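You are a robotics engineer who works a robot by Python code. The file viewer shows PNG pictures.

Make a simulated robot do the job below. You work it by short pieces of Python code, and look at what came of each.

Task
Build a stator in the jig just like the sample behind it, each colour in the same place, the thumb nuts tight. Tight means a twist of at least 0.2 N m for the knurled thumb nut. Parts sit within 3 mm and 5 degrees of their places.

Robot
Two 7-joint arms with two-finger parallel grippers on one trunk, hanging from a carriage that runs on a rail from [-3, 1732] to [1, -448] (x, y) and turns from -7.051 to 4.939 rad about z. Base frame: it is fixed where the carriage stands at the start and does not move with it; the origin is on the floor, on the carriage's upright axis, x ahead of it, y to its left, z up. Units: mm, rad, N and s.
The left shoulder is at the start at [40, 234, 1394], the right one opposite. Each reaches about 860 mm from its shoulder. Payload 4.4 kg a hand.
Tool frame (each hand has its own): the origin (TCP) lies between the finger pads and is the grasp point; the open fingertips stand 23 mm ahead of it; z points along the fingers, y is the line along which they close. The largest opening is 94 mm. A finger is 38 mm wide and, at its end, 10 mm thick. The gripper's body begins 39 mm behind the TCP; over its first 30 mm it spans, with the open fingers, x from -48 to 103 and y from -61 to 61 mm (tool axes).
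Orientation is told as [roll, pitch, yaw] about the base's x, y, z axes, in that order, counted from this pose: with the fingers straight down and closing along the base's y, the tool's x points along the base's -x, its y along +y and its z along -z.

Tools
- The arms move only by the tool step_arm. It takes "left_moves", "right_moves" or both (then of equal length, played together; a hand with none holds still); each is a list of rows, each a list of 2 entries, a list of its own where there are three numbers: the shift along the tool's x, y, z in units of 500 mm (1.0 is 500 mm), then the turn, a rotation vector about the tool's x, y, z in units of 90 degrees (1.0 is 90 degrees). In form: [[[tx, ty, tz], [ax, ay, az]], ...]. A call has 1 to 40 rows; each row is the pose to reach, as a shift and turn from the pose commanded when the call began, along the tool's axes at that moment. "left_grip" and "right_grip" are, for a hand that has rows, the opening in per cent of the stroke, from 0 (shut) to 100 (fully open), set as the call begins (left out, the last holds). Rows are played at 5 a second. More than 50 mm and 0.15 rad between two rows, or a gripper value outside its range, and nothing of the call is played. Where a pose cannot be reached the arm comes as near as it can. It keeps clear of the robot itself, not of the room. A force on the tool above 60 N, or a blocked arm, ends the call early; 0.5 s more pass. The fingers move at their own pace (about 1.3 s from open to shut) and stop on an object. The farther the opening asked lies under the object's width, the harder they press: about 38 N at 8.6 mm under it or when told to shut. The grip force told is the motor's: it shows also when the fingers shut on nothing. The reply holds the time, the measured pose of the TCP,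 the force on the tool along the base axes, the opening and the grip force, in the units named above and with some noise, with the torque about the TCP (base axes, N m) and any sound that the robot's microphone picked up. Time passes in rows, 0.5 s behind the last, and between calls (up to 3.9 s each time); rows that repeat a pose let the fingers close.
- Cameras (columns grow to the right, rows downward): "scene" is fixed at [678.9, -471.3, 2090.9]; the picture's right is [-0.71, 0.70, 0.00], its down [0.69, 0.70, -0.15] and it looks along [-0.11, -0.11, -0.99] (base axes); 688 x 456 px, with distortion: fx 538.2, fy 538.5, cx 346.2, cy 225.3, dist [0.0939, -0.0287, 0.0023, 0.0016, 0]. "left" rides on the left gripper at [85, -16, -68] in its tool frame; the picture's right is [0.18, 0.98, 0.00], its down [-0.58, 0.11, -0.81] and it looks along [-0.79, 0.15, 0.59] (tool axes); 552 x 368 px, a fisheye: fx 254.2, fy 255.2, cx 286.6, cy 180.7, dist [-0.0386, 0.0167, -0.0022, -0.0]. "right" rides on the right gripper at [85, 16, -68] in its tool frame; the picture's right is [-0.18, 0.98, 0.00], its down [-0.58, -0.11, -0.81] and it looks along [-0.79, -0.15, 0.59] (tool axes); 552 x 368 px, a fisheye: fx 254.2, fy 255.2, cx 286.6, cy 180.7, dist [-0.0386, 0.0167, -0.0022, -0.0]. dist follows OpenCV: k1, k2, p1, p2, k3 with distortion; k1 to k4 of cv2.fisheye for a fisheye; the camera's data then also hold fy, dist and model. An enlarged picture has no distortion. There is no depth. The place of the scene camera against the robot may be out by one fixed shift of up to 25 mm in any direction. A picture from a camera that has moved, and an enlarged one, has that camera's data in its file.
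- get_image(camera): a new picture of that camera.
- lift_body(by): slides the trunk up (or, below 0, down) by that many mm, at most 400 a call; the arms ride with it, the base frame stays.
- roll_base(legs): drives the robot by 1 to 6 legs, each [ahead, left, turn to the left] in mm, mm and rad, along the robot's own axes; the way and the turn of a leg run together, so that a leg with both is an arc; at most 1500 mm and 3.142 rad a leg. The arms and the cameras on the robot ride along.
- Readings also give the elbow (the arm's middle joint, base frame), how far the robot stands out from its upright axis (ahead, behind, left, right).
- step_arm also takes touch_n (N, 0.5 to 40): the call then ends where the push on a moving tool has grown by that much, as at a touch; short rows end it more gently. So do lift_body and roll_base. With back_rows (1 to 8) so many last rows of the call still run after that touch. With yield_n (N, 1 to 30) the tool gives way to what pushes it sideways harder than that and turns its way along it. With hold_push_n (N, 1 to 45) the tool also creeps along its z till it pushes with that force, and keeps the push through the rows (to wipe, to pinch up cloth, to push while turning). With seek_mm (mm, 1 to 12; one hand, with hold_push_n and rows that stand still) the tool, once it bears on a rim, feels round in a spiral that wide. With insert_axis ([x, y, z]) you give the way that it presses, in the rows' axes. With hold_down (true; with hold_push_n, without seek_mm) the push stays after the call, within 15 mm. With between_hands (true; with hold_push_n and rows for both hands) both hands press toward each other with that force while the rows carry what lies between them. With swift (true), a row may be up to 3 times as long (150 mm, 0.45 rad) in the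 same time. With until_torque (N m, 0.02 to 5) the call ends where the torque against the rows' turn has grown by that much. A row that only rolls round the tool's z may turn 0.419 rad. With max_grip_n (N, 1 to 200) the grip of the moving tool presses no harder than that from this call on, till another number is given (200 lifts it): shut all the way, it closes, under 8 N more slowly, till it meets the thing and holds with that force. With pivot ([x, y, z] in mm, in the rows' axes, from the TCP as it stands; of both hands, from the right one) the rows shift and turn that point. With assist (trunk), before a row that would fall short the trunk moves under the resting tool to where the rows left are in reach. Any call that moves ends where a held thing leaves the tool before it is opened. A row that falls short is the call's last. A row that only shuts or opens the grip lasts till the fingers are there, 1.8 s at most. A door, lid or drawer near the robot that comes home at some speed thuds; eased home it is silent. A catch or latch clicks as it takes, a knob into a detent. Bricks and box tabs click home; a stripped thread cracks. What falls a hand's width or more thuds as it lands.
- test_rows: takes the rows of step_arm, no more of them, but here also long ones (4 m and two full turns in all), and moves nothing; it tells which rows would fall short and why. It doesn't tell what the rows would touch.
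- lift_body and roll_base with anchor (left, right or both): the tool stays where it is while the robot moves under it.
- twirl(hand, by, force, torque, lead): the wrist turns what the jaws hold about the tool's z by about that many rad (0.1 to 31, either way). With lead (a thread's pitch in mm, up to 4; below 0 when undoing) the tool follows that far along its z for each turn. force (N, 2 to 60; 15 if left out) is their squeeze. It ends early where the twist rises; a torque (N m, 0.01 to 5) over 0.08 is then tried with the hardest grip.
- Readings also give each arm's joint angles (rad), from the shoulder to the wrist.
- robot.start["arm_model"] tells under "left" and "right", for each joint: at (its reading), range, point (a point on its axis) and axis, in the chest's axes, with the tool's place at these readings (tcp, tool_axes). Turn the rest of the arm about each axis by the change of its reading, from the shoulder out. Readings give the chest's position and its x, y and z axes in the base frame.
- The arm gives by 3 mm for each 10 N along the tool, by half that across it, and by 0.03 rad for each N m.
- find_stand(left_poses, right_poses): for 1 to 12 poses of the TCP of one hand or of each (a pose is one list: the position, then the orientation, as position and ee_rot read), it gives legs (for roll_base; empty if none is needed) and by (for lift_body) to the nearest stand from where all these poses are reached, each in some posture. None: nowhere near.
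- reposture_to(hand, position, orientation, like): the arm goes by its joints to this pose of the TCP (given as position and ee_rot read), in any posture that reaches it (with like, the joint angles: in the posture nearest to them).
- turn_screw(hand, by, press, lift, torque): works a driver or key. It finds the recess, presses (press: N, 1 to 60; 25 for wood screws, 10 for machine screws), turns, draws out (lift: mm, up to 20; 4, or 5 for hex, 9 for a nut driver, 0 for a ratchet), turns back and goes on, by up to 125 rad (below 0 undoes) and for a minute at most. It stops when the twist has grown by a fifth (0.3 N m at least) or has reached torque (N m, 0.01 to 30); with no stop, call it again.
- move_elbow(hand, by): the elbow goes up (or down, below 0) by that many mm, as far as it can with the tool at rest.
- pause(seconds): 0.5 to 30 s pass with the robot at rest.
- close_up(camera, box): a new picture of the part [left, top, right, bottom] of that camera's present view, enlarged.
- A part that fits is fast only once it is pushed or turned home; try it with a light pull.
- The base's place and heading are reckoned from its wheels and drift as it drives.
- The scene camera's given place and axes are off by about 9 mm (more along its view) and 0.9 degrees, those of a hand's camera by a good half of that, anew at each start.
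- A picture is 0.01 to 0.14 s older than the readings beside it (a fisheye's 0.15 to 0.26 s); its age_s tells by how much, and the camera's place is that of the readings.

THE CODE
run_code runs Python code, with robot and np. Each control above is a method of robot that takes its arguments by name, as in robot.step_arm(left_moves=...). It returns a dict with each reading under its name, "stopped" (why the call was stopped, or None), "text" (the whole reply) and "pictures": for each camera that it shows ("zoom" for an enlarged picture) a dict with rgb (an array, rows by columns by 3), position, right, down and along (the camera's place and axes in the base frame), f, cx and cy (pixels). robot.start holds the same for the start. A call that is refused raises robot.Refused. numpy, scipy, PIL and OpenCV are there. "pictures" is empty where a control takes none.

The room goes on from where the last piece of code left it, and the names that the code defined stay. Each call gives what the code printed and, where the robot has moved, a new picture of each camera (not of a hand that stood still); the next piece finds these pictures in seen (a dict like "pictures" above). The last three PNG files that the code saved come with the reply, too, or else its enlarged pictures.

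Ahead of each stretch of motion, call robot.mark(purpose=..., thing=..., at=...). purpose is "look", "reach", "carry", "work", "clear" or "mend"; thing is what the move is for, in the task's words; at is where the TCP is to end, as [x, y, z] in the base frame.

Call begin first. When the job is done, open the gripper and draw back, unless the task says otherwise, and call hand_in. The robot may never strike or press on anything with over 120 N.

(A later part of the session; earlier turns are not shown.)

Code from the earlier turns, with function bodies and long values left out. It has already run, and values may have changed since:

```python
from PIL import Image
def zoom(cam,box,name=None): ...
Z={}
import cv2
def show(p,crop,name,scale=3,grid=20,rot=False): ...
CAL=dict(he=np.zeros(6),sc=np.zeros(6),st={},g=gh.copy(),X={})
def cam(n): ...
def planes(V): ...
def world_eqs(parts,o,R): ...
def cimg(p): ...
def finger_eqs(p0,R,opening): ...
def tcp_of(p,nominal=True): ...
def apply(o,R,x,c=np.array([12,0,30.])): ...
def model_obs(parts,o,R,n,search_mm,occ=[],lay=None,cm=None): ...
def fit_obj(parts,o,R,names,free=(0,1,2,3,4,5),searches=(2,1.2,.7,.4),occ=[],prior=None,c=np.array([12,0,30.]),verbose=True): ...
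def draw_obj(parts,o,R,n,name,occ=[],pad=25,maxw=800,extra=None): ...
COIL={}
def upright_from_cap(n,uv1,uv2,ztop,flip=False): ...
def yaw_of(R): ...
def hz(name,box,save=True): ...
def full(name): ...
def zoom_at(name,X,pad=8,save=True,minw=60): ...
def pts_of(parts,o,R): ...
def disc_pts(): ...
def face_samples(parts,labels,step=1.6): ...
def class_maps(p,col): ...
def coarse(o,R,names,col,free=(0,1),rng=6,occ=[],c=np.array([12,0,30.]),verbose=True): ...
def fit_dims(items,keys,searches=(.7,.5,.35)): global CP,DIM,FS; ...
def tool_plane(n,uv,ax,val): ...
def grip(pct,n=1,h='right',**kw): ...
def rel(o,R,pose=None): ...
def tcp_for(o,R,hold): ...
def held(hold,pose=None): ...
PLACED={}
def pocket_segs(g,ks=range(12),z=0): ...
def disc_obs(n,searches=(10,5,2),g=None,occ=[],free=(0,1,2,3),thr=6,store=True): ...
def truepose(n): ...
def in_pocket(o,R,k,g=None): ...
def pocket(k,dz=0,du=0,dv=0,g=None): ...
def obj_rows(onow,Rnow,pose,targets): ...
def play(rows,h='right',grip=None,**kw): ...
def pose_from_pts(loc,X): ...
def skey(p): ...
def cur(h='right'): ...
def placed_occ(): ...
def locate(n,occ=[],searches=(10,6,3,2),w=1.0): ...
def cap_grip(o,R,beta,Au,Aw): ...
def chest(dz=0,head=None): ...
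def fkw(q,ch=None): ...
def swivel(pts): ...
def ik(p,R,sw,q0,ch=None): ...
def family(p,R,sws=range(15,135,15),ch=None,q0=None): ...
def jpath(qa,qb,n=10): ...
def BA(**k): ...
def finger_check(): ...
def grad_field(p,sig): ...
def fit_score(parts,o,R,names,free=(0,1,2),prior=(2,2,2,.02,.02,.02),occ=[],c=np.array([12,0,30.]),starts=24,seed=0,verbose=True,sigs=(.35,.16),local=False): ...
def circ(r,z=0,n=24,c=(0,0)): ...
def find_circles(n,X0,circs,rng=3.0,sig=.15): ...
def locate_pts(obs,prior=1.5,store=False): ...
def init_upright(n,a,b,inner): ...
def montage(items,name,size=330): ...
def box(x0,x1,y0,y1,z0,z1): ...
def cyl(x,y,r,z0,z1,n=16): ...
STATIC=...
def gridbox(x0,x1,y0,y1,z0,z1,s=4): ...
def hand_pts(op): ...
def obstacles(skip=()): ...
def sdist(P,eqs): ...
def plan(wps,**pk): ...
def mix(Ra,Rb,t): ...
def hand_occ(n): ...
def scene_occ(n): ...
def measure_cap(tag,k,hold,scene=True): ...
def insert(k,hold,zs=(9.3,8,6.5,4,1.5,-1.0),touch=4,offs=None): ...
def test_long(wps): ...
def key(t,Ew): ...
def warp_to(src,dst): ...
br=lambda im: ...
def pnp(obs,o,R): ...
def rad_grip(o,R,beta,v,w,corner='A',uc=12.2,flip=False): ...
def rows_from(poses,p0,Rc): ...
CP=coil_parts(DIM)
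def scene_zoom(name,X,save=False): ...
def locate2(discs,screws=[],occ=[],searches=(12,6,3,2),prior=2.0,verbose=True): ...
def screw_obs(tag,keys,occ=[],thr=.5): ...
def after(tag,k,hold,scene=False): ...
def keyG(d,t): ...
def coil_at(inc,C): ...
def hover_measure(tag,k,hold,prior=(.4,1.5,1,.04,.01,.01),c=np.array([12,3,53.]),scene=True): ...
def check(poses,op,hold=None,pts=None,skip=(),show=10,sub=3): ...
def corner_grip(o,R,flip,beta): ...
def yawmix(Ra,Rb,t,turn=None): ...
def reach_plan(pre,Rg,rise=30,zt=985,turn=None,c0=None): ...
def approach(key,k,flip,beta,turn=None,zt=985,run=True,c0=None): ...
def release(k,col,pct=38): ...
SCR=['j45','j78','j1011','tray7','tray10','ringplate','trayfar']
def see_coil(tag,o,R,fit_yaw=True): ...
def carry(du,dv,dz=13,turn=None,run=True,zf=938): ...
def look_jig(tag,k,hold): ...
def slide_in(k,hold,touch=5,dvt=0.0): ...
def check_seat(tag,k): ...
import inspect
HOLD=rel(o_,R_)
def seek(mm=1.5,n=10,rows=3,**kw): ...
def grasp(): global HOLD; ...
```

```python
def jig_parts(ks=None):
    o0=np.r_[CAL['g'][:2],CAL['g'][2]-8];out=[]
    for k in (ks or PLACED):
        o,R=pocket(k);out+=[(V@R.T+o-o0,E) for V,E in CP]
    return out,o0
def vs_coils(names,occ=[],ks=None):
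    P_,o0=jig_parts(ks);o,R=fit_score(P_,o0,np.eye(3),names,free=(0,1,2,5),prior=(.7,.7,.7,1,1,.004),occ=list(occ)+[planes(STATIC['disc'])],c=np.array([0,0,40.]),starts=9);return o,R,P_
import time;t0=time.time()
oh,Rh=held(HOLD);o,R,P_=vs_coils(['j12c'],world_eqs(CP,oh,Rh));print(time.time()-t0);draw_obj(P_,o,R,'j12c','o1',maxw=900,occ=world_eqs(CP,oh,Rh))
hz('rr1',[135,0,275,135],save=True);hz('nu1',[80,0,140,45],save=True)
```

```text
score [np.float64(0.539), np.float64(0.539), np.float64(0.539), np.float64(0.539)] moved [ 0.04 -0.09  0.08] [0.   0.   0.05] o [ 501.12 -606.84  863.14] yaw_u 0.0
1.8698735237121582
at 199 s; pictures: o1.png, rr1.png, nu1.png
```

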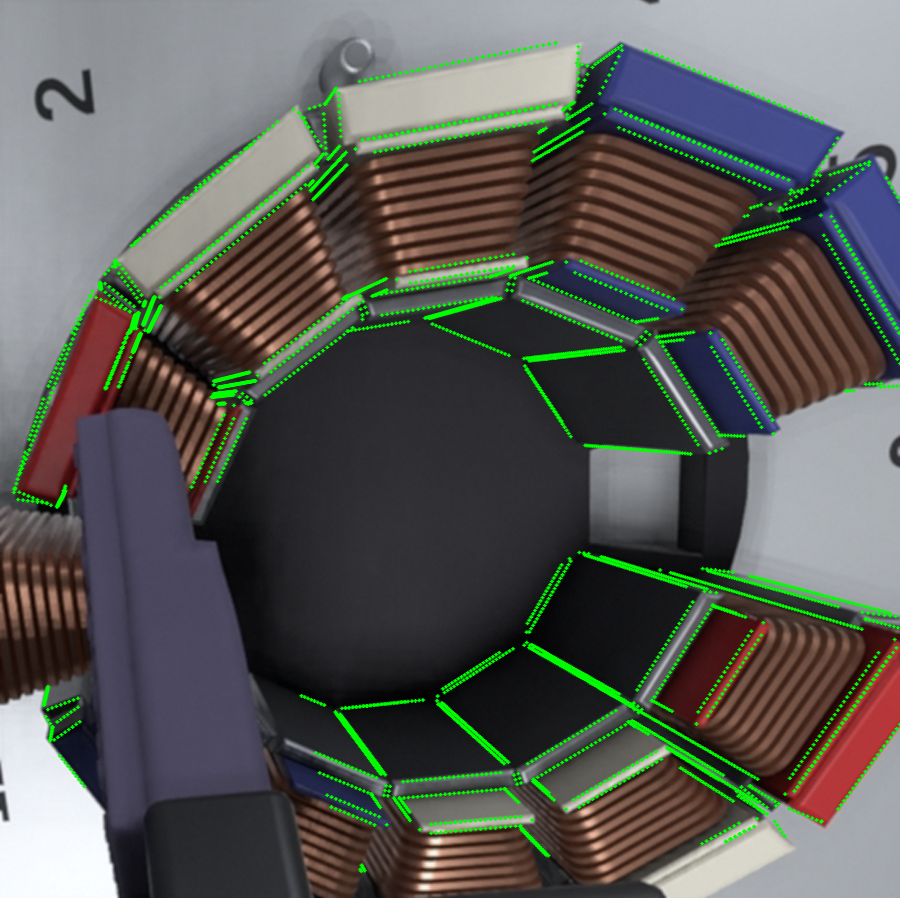

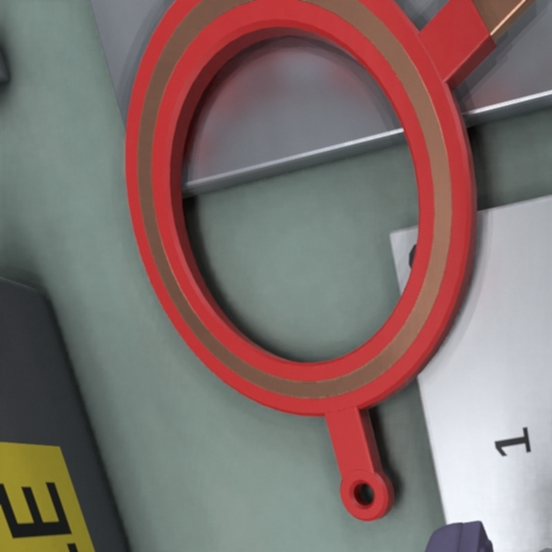

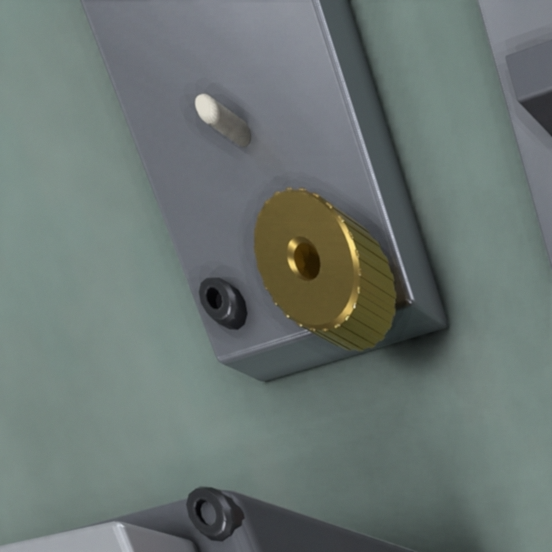

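```python
slide_in(12,HOLD,touch=7); look_jig('k12',12,HOLD)
```

```text
t 201.8 stop: stopped in row 12 (right hand): the force on the tool changed by as much as was asked; the commanded pose now lies on the row's line, as far along as the tool got | pos [552.8, -604.4, 941.5] rot [-0.005, 0.67, 1.568] F [0.4, 0.0, 1.2] T [-0.03, -0.04, 0.0] open 23.7 gf 37.5 
  q [1.501, 1.098, -2.138, 1.922, 1.255, -1.667, -0.042] elbow [509.4, -770.9, 1249.0] chest [-0.1, -445.0, 1280.5]
   ["right joints allow a turn about the tool's z of: [3.142, -2.967]", "stopped in row 12 (right hand): the force on the tool changed by as much as was asked; the commanded pose now lies on the row's line, as far along as the tool got"]
  j45 score 0.75 shift mm [-0.86  3.25]
station [-0.61 -2.46  0.07  0.2  -0.11  0.65] +- [0.16 0.2  0.35] n [0, 9] 1 med 0.02
vs pocket 12 du,dv,dz [ 0.33 -0.21  1.17] deg [-0.17 -0.11 -0.02]
at 202 s; pictures: scene, right, o1.png
```

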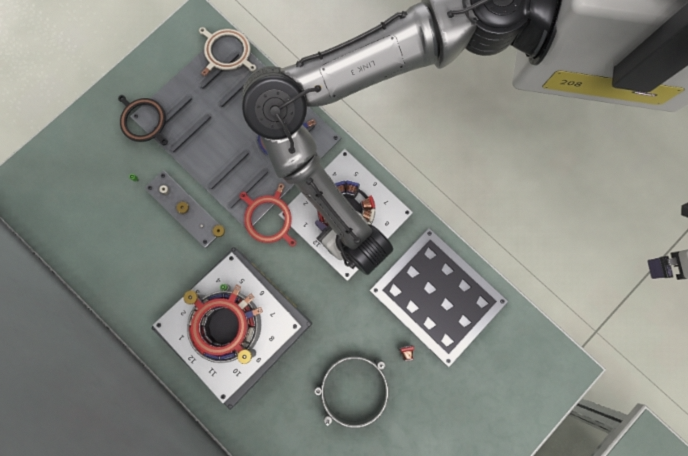

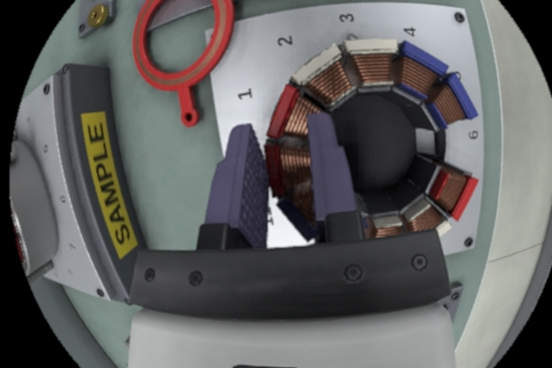

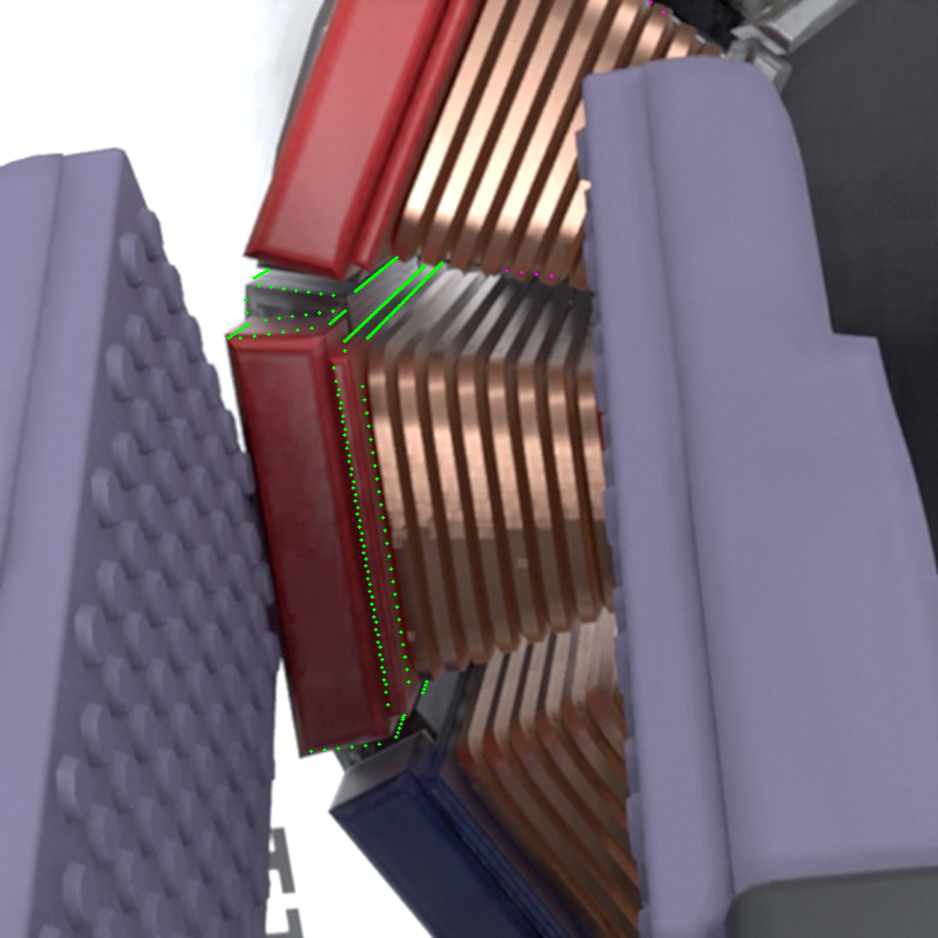

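```python
release(12,'r',pct=35); check_seat('l12',12)
hz('rr2',[120,0,250,135],save=False);hz('nu2',[70,0,130,45],save=False)
approach('r10',6,False,38)
```

```text
t 202.7 stop: None | pos [552.7, -604.4, 940.8] rot [-0.005, 0.67, 1.568] F [0.2, -0.4, -0.5] T [0.0, -0.02, -0.01] open 32.7 gf 0.0 
  q [1.501, 1.096, -2.138, 1.918, 1.255, -1.667, -0.044] elbow [506.6, -771.7, 1252.1] chest [-0.1, -445.0, 1280.5]
   ["right joints allow a turn about the tool's z of: [3.142, -2.967]"]
  j45 score 0.74 shift mm [-0.19  1.2 ]
station [ 0.11 -0.79  0.35  0.15 -0.04  0.34] +- [0.28 0.39 0.65] n [0, 8] 1 med 0.02
score [np.float64(0.626), np.float64(0.626), np.float64(0.625), np.float64(0.625), np.float64(0.625)] moved [-0.05 -0.1  -0.52] [ 0.17 -0.05  0.05] o [ 539.14 -606.83  862.54] yaw_u 0.1
vs pocket 12 du,dv,dz [-0.04 -0.1  -0.52] deg [ 0.17 -0.05  0.05]
r10 grip [ 632.17 -296.05  928.27] [ -0.    38.   144.24] -> pocket 6 [ 450.78 -605.98  939.24] [ 0.   38.   90.04]
clear: {} of 12
clear: {'finger/r10': '5.9@1.0'} of 1
at pocket clear: {'finger/P5': '1.4@0.0', 'finger/P7': '1.8@0.0', 'finger/P4': '8.0@0.0', 'finger/P8': '9.9@0.0'} of 1
every row is in reach
t 205.9 stop: None | pos [631.1, -293.7, 960.3] rot [-0.001, 0.664, 2.521] F [0.7, 0.3, -0.1] T [-0.01, -0.01, 0.03] open 41.9 gf 0.0 
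  q [1.501, 0.422, -2.051, 1.412, 1.077, -1.513, -0.766] elbow [531.1, -520.9, 1246.4] chest [0.9, -445.6, 1284.8]
   ["right joints allow a turn about the tool's z of: [5.061, -2.269]"]
score [np.float64(0.587), np.float64(0.587), np.float64(0.587), np.float64(0.587), np.float64(0.587)] moved [-1.17  0.54 -0.52] [0.   0.   0.19] o [ 638.75 -286.05  851.57] yaw_u -125.6
at 206 s; pictures: scene, right, o2.png, o1.png
```

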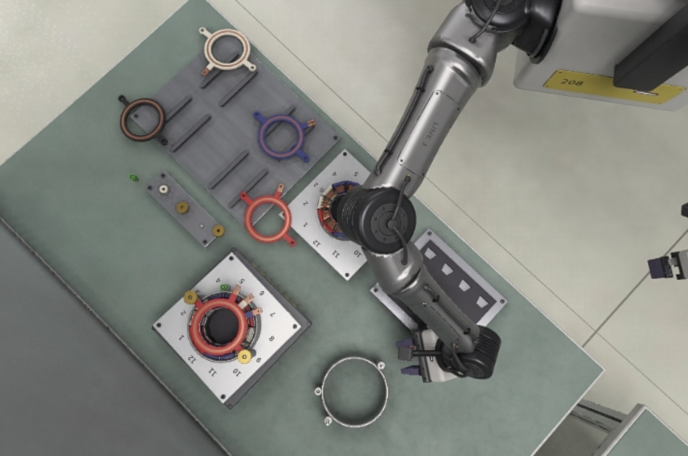

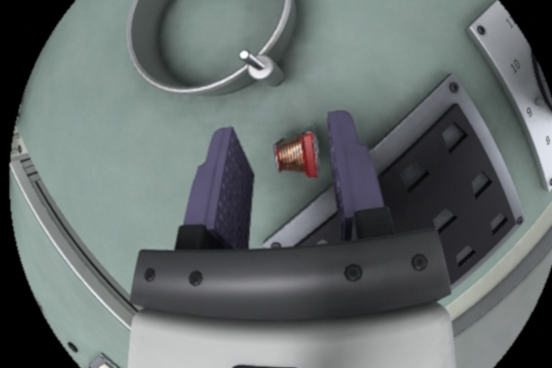

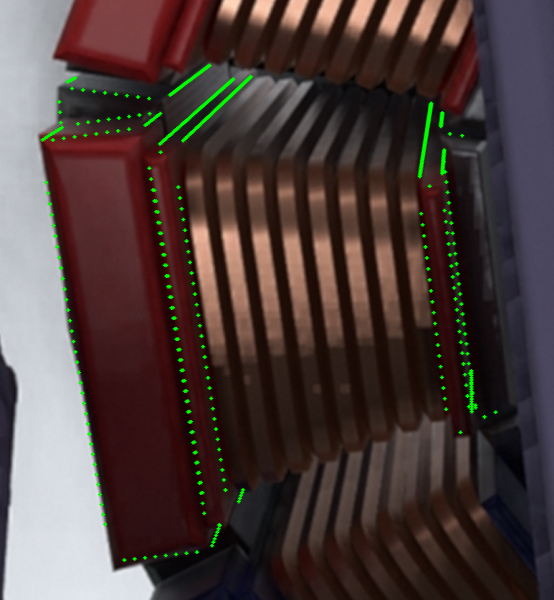

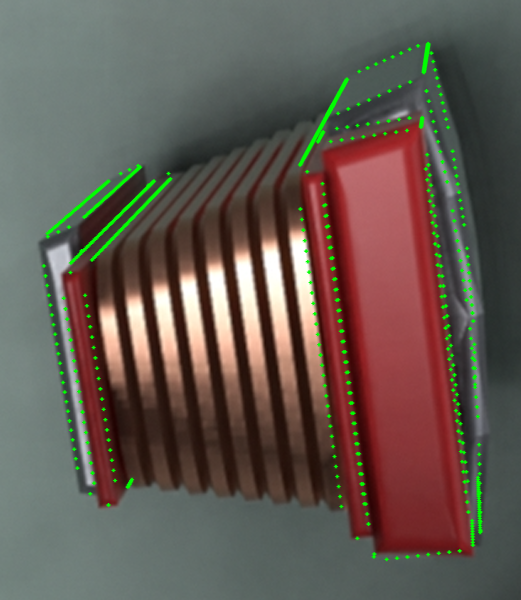

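```python
so=screw_obs('hs0',SCR,occ=[e for v in COIL.values() for e in world_eqs(CP,*v)]);locate2([],so,searches=(2,),prior=1.5)
hz('ho1',[115,0,310,110],save=True);hz('ho1b',[225,30,305,100],save=True);scene_zoom('hoS',np.array([[680,-410,900],[860,-240,900],[680,-240,850],[860,-410,850]]),save=True)
```

```text
tray7 score 0.66 shift mm [0.05 1.22]
  tray10 score 0.69 shift mm [0.71 1.16]
station [ 1.23 -0.15 -0.09 -0.    0.65  1.39] +- [0.25 0.27 0.44] n [] 2 med 0.08
at 206 s; pictures: ho1.png, ho1b.png, hoS.png
```

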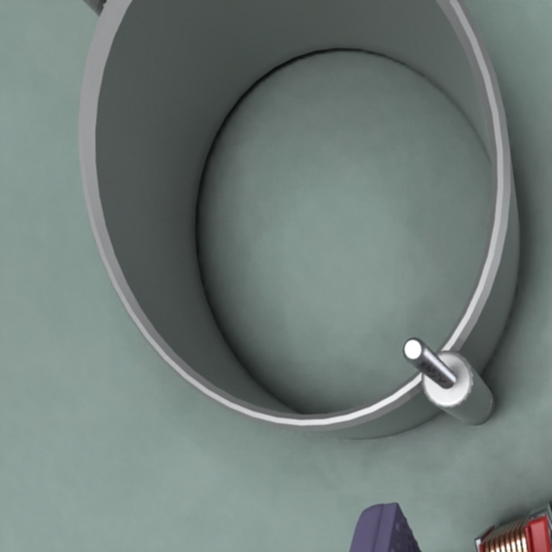

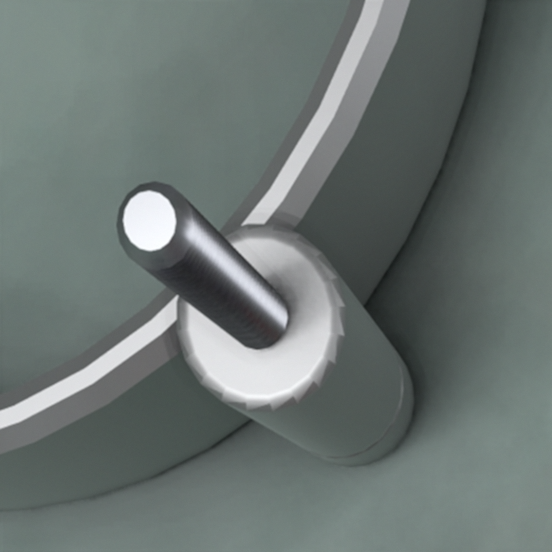

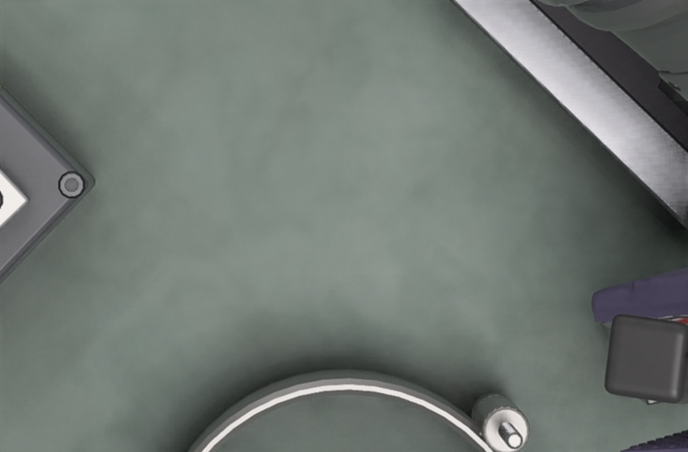

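```python
if grasp():
    hz('ho2',[80,0,310,100],save=False)
    if carry(14,0):
        look_jig('j6',6,HOLD)
        oh,Rh=held(HOLD);o,R,P_=vs_coils(['j6c'],world_eqs(CP,oh,Rh))
```

```text
tray7 score 0.67 shift mm [-0.03  0.02]
  tray10 score 0.68 shift mm [ 0.05 -0.01]
station [ 1.26 -0.16 -0.04 -0.01  0.53  1.17] +- [0.25 0.27 0.44] n [] 2 med 0.07
score [np.float64(0.573), np.float64(0.573), np.float64(0.573), np.float64(0.573), np.float64(0.573)] moved [0.05 0.3  0.09] [0.   0.   0.23] o [ 639.96 -286.29  851.79] yaw_u -125.5
t 207.3 stop: None | pos [631.3, -295.4, 927.9] rot [-0.003, 0.664, 2.519] F [-0.2, 0.2, -0.1] T [0.01, -0.02, 0.0] open 41.9 gf 0.1 
  q [1.442, 0.4, -2.058, 1.354, 1.044, -1.473, -0.757] elbow [520.0, -515.5, 1225.7] chest [0.8, -445.6, 1284.7]
   ["right joints allow a turn about the tool's z of: [5.061, -2.269]"]
t 208.3 stop: None | pos [632.4, -294.7, 928.6] rot [0.0, 0.662, 2.516] F [0.8, 0.3, 2.0] T [0.04, -0.03, 0.0] open 23.9 gf 37.6 
  q [1.468, 0.396, -2.086, 1.365, 1.068, -1.463, -0.749] elbow [522.2, -512.3, 1226.7] chest [1.3, -445.1, 1279.6]
   ["right joints allow a turn about the tool's z of: [5.061, -2.269]"]
  tray10 score 0.70 shift mm [2.33 1.94]
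station [ 2.64 -0.07 -0.97  0.09 -0.14  0.24] +- [0.52 0.79 1.21] n [] 1 med 0.03
score [np.float64(0.544), np.float64(0.544), np.float64(0.544), np.float64(0.544), np.float64(0.544)] moved [-0.01 -0.58 -0.42] [0. 0. 0.] o [ 640.87 -285.67  851.28] yaw_u -125.7
hold [-47.15 -11.72  61.07] planned [-46.27 -12.2   60.52] corner [11.86 -1.67 49.55] tilt [-0.08  0.16  0.  ]
clear: {'load/P7': '4.5@13.3', 'load/P5': '4.5@13.3', 'load/disc': '5.0@16.0', 'finger/P7': '8.8@16.0', 'finger/P5': '9.4@16.0'} of 16
every row is in reach
t 212.2 stop: None | pos [434.3, -606.6, 952.9] rot [-0.008, 0.661, 1.573] F [0.1, 0.3, -3.0] T [0.0, 0.01, 0.02] open 23.9 gf 37.6 
  q [1.442, 1.131, -2.155, 2.278, 1.223, -1.733, 0.295] elbow [500.7, -784.8, 1243.7] chest [-1.0, -444.5, 1283.6]
   ["right joints allow a turn about the tool's z of: [2.793, -3.316]"]
  j45 score 0.68 shift mm [1.81 0.68]
station [ 1.67 -0.96 -0.14 -0.03 -0.05  0.05] +- [0.24 0.22 0.65] n [1, 1] 1 med 0.01
vs pocket 6 du,dv,dz [15.75  1.19 12.75] deg [-0.08  0.12  0.28]
score [np.float64(0.519), np.float64(0.519), np.float64(0.519), np.float64(0.519)] moved [-0.25  0.18  0.68] [0.   0.   0.02] o [ 500.83 -606.57  863.74] yaw_u 0.0
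at 212 s; pictures: scene, right, o2.png, o1.png
```

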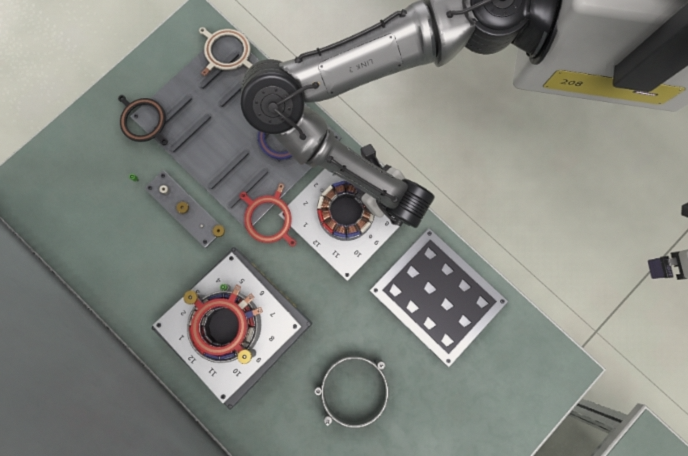

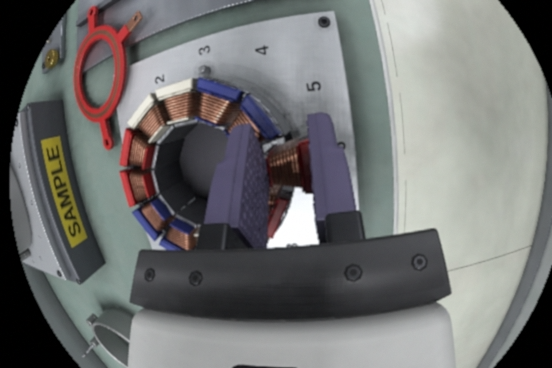

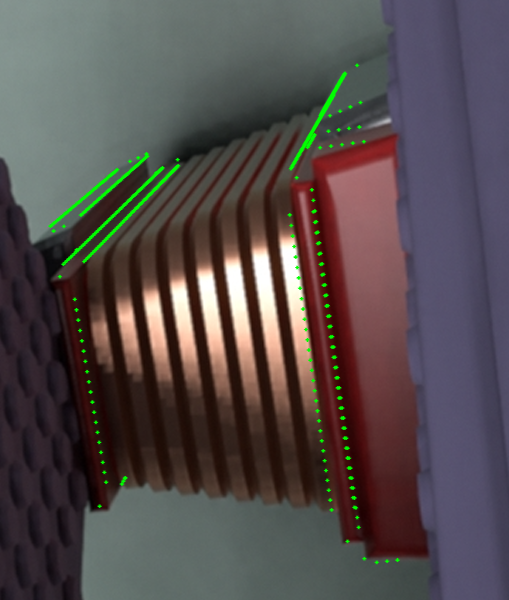

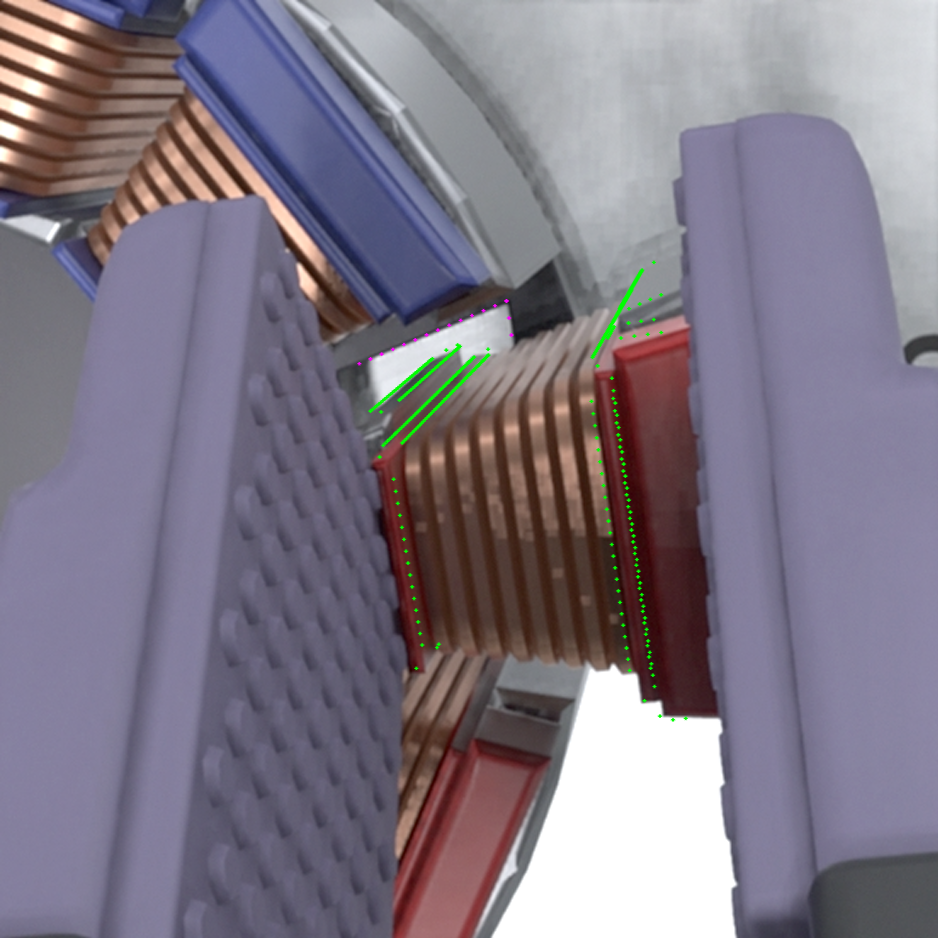

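```python
def slide_in(k,hold,touch=7,dvt=0.0,dut=0.0):
    oh,Rh=held(hold);op,Rp=pocket(k);d=Rp.T@(oh-op);n=int(np.ceil(np.linalg.norm(d[:2])/3.5))+1;zs=[];offs=[]
    for i in range(1,n+1):
        t=1-(1-i/n)**1.6;zs.append(d[2]+(10-d[2])*min(1,t*1.2));offs.append(((d[0]-dut)*(1-t)+dut,(d[1]-dvt)*max(0,1-t*(1.0 if abs(d[1])>3 else 2))+dvt))
    for z in(8.8,7.5,6,3.5,1,-0.6,-1.8): zs.append(z);offs.append((dut,dvt))
    return insert(k,hold,zs=zs,offs=offs,touch=touch)
slide_in(6,HOLD,dut=0.35,dvt=-0.15); look_jig('k6',6,HOLD)
```

```text
t 215.5 stop: stopped in row 13 (right hand): the force on the tool changed by as much as was asked; the commanded pose now lies on the row's line, as far along as the tool got | pos [450.8, -605.8, 940.8] rot [0.001, 0.666, 1.567] F [0.4, -0.8, 0.5] T [0.04, 0.01, 0.02] open 23.9 gf 38.3 
  q [1.424, 1.117, -2.149, 2.21, 1.223, -1.71, 0.25] elbow [503.4, -779.8, 1236.6] chest [-0.9, -444.6, 1283.5]
   ["right joints allow a turn about the tool's z of: [2.793, -3.316]", "stopped in row 13 (right hand): the force on the tool changed by as much as was asked; the commanded pose now lies on the row's line, as far along as the tool got"]
  j45 score 0.71 shift mm [1.34 1.43]
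station [ 1.23 -1.34  0.31 -0.05 -0.03  0.07] +- [0.39 0.74 1.84] n [0, 0] 1 med 0.01
vs pocket 6 du,dv,dz [1.15 0.74 0.7 ] deg [ 0.21 -0.22 -0.2 ]
at 215 s; pictures: scene, right, o1.png
```

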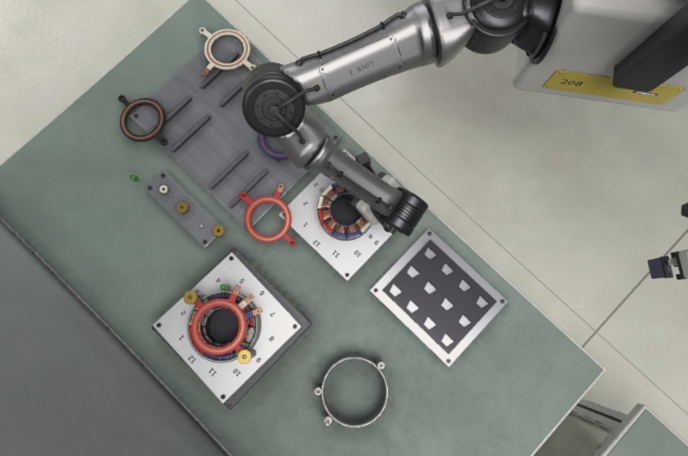

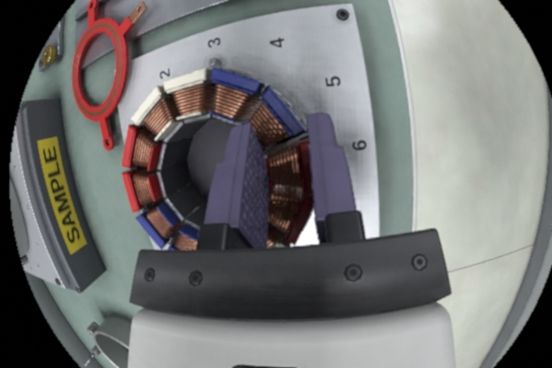

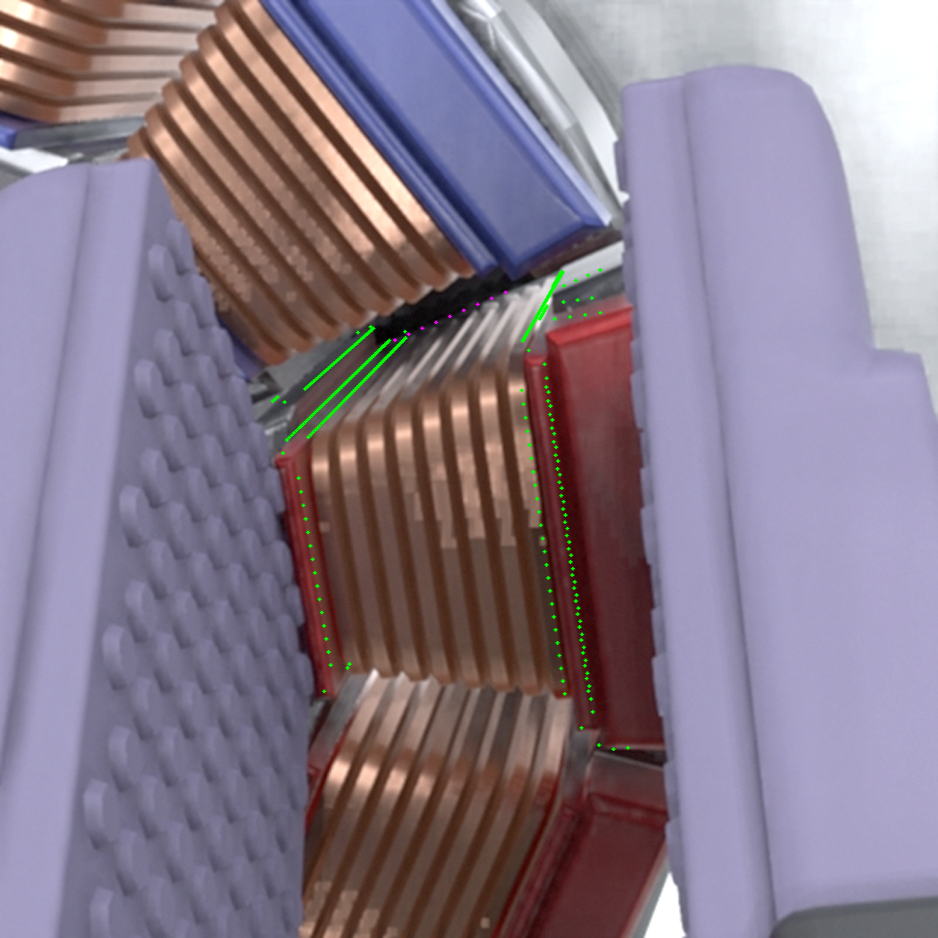

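```python
release(6,'r',pct=35); zoom_at('l6c',disc_pts(),save=False);o,R,P_=vs_coils(['l6c']);draw_obj(P_,o,R,'l6c','o1',maxw=800)
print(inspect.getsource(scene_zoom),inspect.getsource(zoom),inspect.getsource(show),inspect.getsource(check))
print({k:(v if k!='x' else 0) for k,v in CAL['X'].items()})
show(Z['v1c'],None,'o2',1.5); show(Z['v20d'],None,'o3',1.5)
```

```text
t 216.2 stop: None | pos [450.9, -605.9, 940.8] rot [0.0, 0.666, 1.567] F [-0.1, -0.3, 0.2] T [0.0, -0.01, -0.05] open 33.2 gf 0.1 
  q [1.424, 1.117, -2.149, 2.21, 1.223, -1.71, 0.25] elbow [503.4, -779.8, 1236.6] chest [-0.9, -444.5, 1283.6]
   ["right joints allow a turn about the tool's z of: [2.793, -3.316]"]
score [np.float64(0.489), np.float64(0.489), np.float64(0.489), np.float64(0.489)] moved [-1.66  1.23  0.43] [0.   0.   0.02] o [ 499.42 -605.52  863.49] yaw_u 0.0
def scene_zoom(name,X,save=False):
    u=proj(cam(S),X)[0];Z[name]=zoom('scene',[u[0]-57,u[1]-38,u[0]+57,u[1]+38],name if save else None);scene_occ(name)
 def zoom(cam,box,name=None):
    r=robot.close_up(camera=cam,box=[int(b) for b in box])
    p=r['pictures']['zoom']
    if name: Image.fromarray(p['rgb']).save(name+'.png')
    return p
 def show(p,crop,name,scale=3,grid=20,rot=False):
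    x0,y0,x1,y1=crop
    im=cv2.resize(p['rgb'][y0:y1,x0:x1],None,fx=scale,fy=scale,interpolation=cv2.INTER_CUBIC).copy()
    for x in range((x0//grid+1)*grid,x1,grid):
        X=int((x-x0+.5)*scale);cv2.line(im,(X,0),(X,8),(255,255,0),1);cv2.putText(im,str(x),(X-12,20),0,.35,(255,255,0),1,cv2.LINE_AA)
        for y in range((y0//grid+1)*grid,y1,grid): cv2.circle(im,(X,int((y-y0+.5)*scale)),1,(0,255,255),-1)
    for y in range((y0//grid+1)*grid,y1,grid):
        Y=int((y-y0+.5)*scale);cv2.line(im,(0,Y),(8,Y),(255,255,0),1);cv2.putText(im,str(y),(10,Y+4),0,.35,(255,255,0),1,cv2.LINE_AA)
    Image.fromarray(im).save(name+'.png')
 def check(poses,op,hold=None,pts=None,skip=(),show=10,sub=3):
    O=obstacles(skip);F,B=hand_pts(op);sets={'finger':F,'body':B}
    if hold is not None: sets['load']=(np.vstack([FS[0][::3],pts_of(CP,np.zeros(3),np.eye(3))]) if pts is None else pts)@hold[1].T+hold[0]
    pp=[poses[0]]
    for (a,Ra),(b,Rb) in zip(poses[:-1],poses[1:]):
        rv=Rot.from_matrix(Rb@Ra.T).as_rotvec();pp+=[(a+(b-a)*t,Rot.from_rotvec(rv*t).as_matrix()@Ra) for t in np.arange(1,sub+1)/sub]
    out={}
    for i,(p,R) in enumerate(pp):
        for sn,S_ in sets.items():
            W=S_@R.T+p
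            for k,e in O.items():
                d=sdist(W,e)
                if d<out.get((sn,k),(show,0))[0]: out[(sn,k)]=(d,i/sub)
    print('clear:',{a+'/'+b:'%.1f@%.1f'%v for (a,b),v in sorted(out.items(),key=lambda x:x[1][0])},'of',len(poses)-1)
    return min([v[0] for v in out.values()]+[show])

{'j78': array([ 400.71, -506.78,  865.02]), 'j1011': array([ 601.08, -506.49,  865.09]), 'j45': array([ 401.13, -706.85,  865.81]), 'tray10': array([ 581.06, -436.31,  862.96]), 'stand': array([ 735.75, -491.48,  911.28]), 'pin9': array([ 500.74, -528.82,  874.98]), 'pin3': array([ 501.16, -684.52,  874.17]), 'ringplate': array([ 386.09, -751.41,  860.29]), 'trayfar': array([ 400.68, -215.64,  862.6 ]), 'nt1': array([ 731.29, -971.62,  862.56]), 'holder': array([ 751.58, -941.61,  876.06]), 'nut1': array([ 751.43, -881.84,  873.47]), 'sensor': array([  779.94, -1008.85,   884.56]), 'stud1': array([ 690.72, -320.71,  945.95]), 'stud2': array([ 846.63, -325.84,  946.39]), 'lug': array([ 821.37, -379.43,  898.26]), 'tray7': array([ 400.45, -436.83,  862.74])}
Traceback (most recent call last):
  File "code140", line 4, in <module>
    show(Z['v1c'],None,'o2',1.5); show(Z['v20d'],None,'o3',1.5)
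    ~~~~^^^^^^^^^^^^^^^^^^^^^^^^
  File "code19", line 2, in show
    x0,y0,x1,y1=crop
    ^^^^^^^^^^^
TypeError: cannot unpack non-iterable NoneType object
at 216 s; pictures: scene, right, o1.png
```

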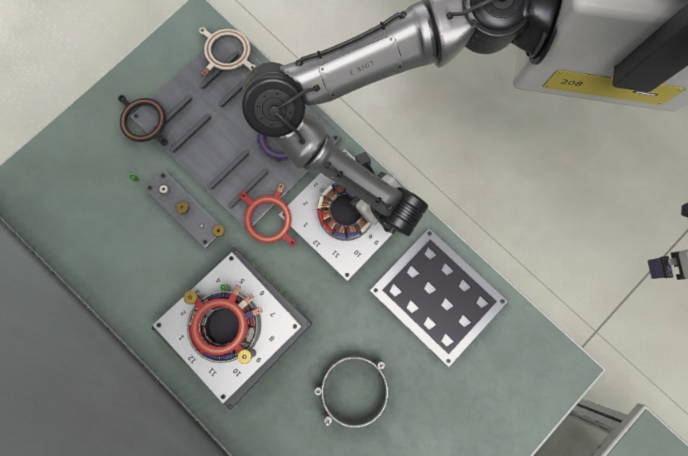

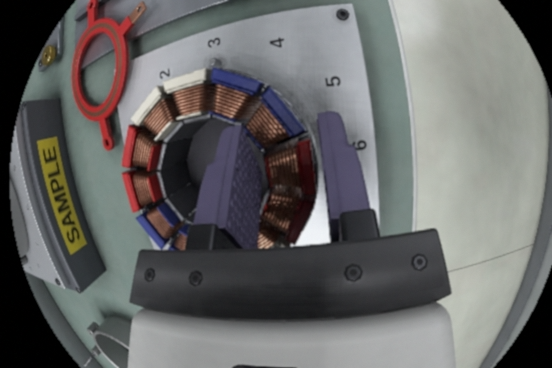

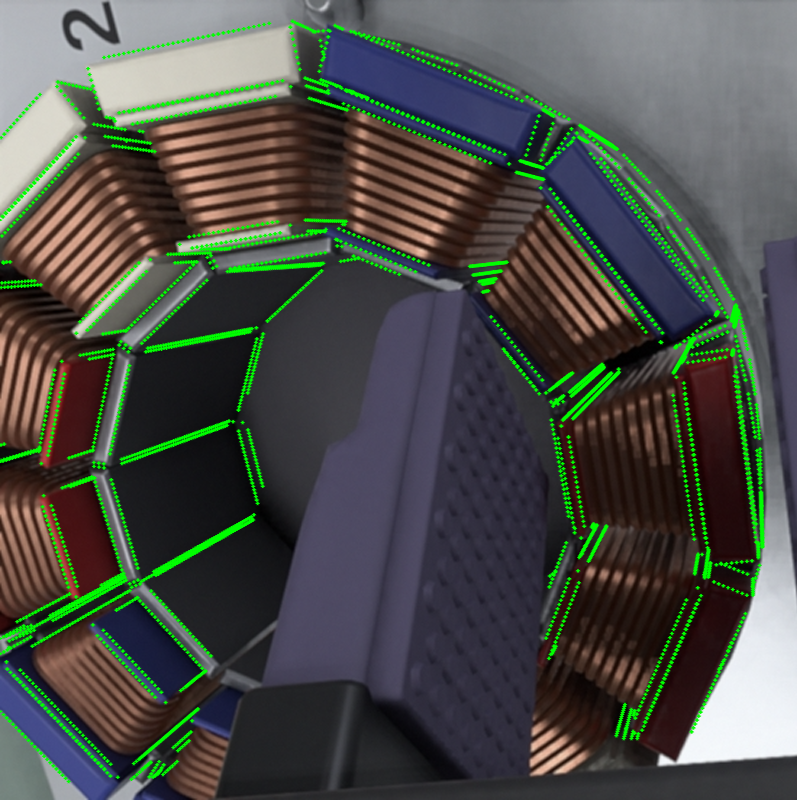

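```python
def sv(n,name,s=1.6,gain=1):
    im=np.clip(Z[n]['rgb']*float(gain),0,255).astype(np.uint8);Image.fromarray(cv2.resize(im,None,fx=s,fy=s,interpolation=cv2.INTER_CUBIC)).save(name+'.png')
sv('v1c','o1');sv('v20d','o2')
Z['samp']=zoom('scene',[165,275,290,380]);sv('samp','o3',1.8)
print(sorted(Z.keys()))
```

```text
['a1', 'a2', 'a3', 'a4', 'a5', 'a6', 'a7', 'a8', 'a9', 'b1', 'b2', 'b3', 'b4', 'b5', 'f1', 'f2', 'f3', 'gb12', 'gr10', 'gr11', 'gr3', 'gw4', 'gw8', 'gw9', 'hb12', 'hb12x_f', 'hb12x_j78', 'hb12x_tray7', 'hb12x_trayfar', 'ho1', 'ho1b', 'ho2', 'hoS', 'hr10', 'hr10x_f', 'hr10x_tray10', 'hr10x_tray7', 'hr11', 'hr11x_f', 'hr3', 'hr3x_f', 'hr3x_j1011', 'hr3x_j78', 'hr3x_tray10', 'hs0_f', 'hs0_tray10', 'hs0_tray7', 'hw4', 'hw4x_f', 'hw4x_j45', 'hw4x_j78', 'hw4x_trayfar', 'hw8', 'hw8x_f', 'hw8x_j1011', 'hw9', 'hw9x_f', 'hw9x_j1011', 'hw9x_tray10', 'ib12', 'ib12x_f', 'ib12x_j78', 'ib12x_tray7', 'ib12x_trayfar', 'ir10', 'ir10x_f', 'ir10x_tray10', 'ir11', 'ir11x_f', 'ir3', 'ir3x_f', 'ir3x_j1011', 'ir3x_j78', 'ir3x_tray10', 'iw4', 'iw4x_f', 'iw4x_j45', 'iw4x_j78', 'iw4x_tray7', 'iw8', 'iw8x_f', 'iw8x_j1011', 'iw9', 'iw9x_f', 'iw9x_j1011', 'iw9x_tray10', 'j10_f', 'j10_j1011', 'j10_j45', 'j10_ringplate', 'j10_tray10', 'j10a', 'j10c', 'j12_f', 'j12_j45', 'j12a', 'j12c', 'j2_f', 'j2a', 'j2c', 'j3_f', 'j3_j45', 'j3_j78', 'j3_ringplate', 'j3_tray10', 'j3a', 'j3c', 'j6_f', 'j6_j45', 'j6a', 'j6c', 'j7_f', 'j7_j78', 'j7a', 'j7c', 'j8_f', 'j8_j78', 'j8a', 'j8c', 'k10_f', 'k10_j1011', 'k10_j45', 'k10_ringplate', 'k10_tray10', 'k10a', 'k10c', 'k12_f', 'k12_j45', 'k12a', 'k12c', 'k2_f', 'k2a', 'k2c', 'k3_f', 'k3_j45', 'k3_j78', 'k3_ringplate', 'k3_tray10', 'k3a', 'k3c', 'k6_f', 'k6_j45', 'k6a', 'k6c', 'k7_f', 'k7_j78', 'k7a', 'k7c', 'k8_f', 'k8_j78', 'k8a', 'k8c', 'l1', 'l10_f',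 'l10_j1011', 'l10_j45', 'l10_ringplate', 'l10_tray10', 'l10a', 'l10c', 'l12_f', 'l12_j45', 'l12a', 'l12c', 'l2', 'l2_f', 'l2a', 'l2c', 'l3_f', 'l3_j45', 'l3_j78', 'l3_ringplate', 'l3_tray10', 'l3a', 'l3c', 'l6c', 'l7_f', 'l7_j78', 'l7a', 'l7c', 'l8_f', 'l8_j78', 'l8a', 'l8c', 'm10_f', 'm10_j1011', 'm10_j45', 'm10_ringplate', 'm10_tray10', 'm10a', 'm10c', 'n10_f', 'n10_j1011', 'n10_j45', 'n10_ringplate', 'n10_tray10', 'n10a', 'n10c', 'nb11', 'nb9', 'nu1', 'nu2', 'p10_f', 'p10_j1011', 'p10_j45', 'p10_ringplate', 'p10_tray10', 'p10a', 'p10c', 'r1', 'r2', 'r3', 'r4', 'rim', 'rr1', 'rr2', 's1', 's2', 's3', 'samp', 'v1', 'v10a', 'v10b', 'v10c', 'v10d', 'v11a', 'v12_f', 'v12_j1011', 'v12_j78', 'v12_tray7', 'v12a', 'v13a', 'v13b', 'v13c', 'v14a', 'v14c', 'v14s', 'v15a', 'v15c', 'v15d', 'v15s', 'v16a', 'v16c', 'v17_f', 'v17a', 'v17b', 'v18a', 'v18b', 'v19a', 'v19b', 'v1a', 'v1b', 'v1c', 'v2', 'v20a', 'v20c', 'v20d', 'v20s', 'v21a', 'v21c', 'v21d', 'v21s', 'v22a', 'v22c', 'v23a', 'v23c', 'v23d', 'v24a', 'v24b', 'v25a', 'v26_f', 'v26_j1011', 'v26_j45', 'v26_ringplate', 'v26_tray10', 'v26a', 'v26c', 'v26s', 'v27_f', 'v27_j45', 'v27_ringplate', 'v27a', 'v27c', 'v27s', 'v28_f', 'v28a', 'v29a', 'v2a', 'v2b', 'v2c', 'v2d', 'v2e', 'v2f', 'v3', 'v30a', 'v30s', 'v31a', 'v31b', 'v31s', 'v32_f', 'v32a', 'v33a', 'v33b', 'v34a', 'v35a', 'v35s', 'v36_f', 'v36a', 'v36c', 'v36s', 'v37_f', 'v37a', 'v37c', 'v3a', 'v3b', 'v3c', 'v3d', 'v3e', 'v3f', 'v3g', 'v3h', 'v3i', 'v4a', 'v4b', 'v4c', 'v4d', 'v4e', 'v4f', 'v4g', 'v5a', 'v6a', 'v6b', 'v7a', 'v7b', 'v8a', 'v8b', 'v9a', 'v9b']
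at 216 s; pictures: o1.png, o2.png, o3.png
```

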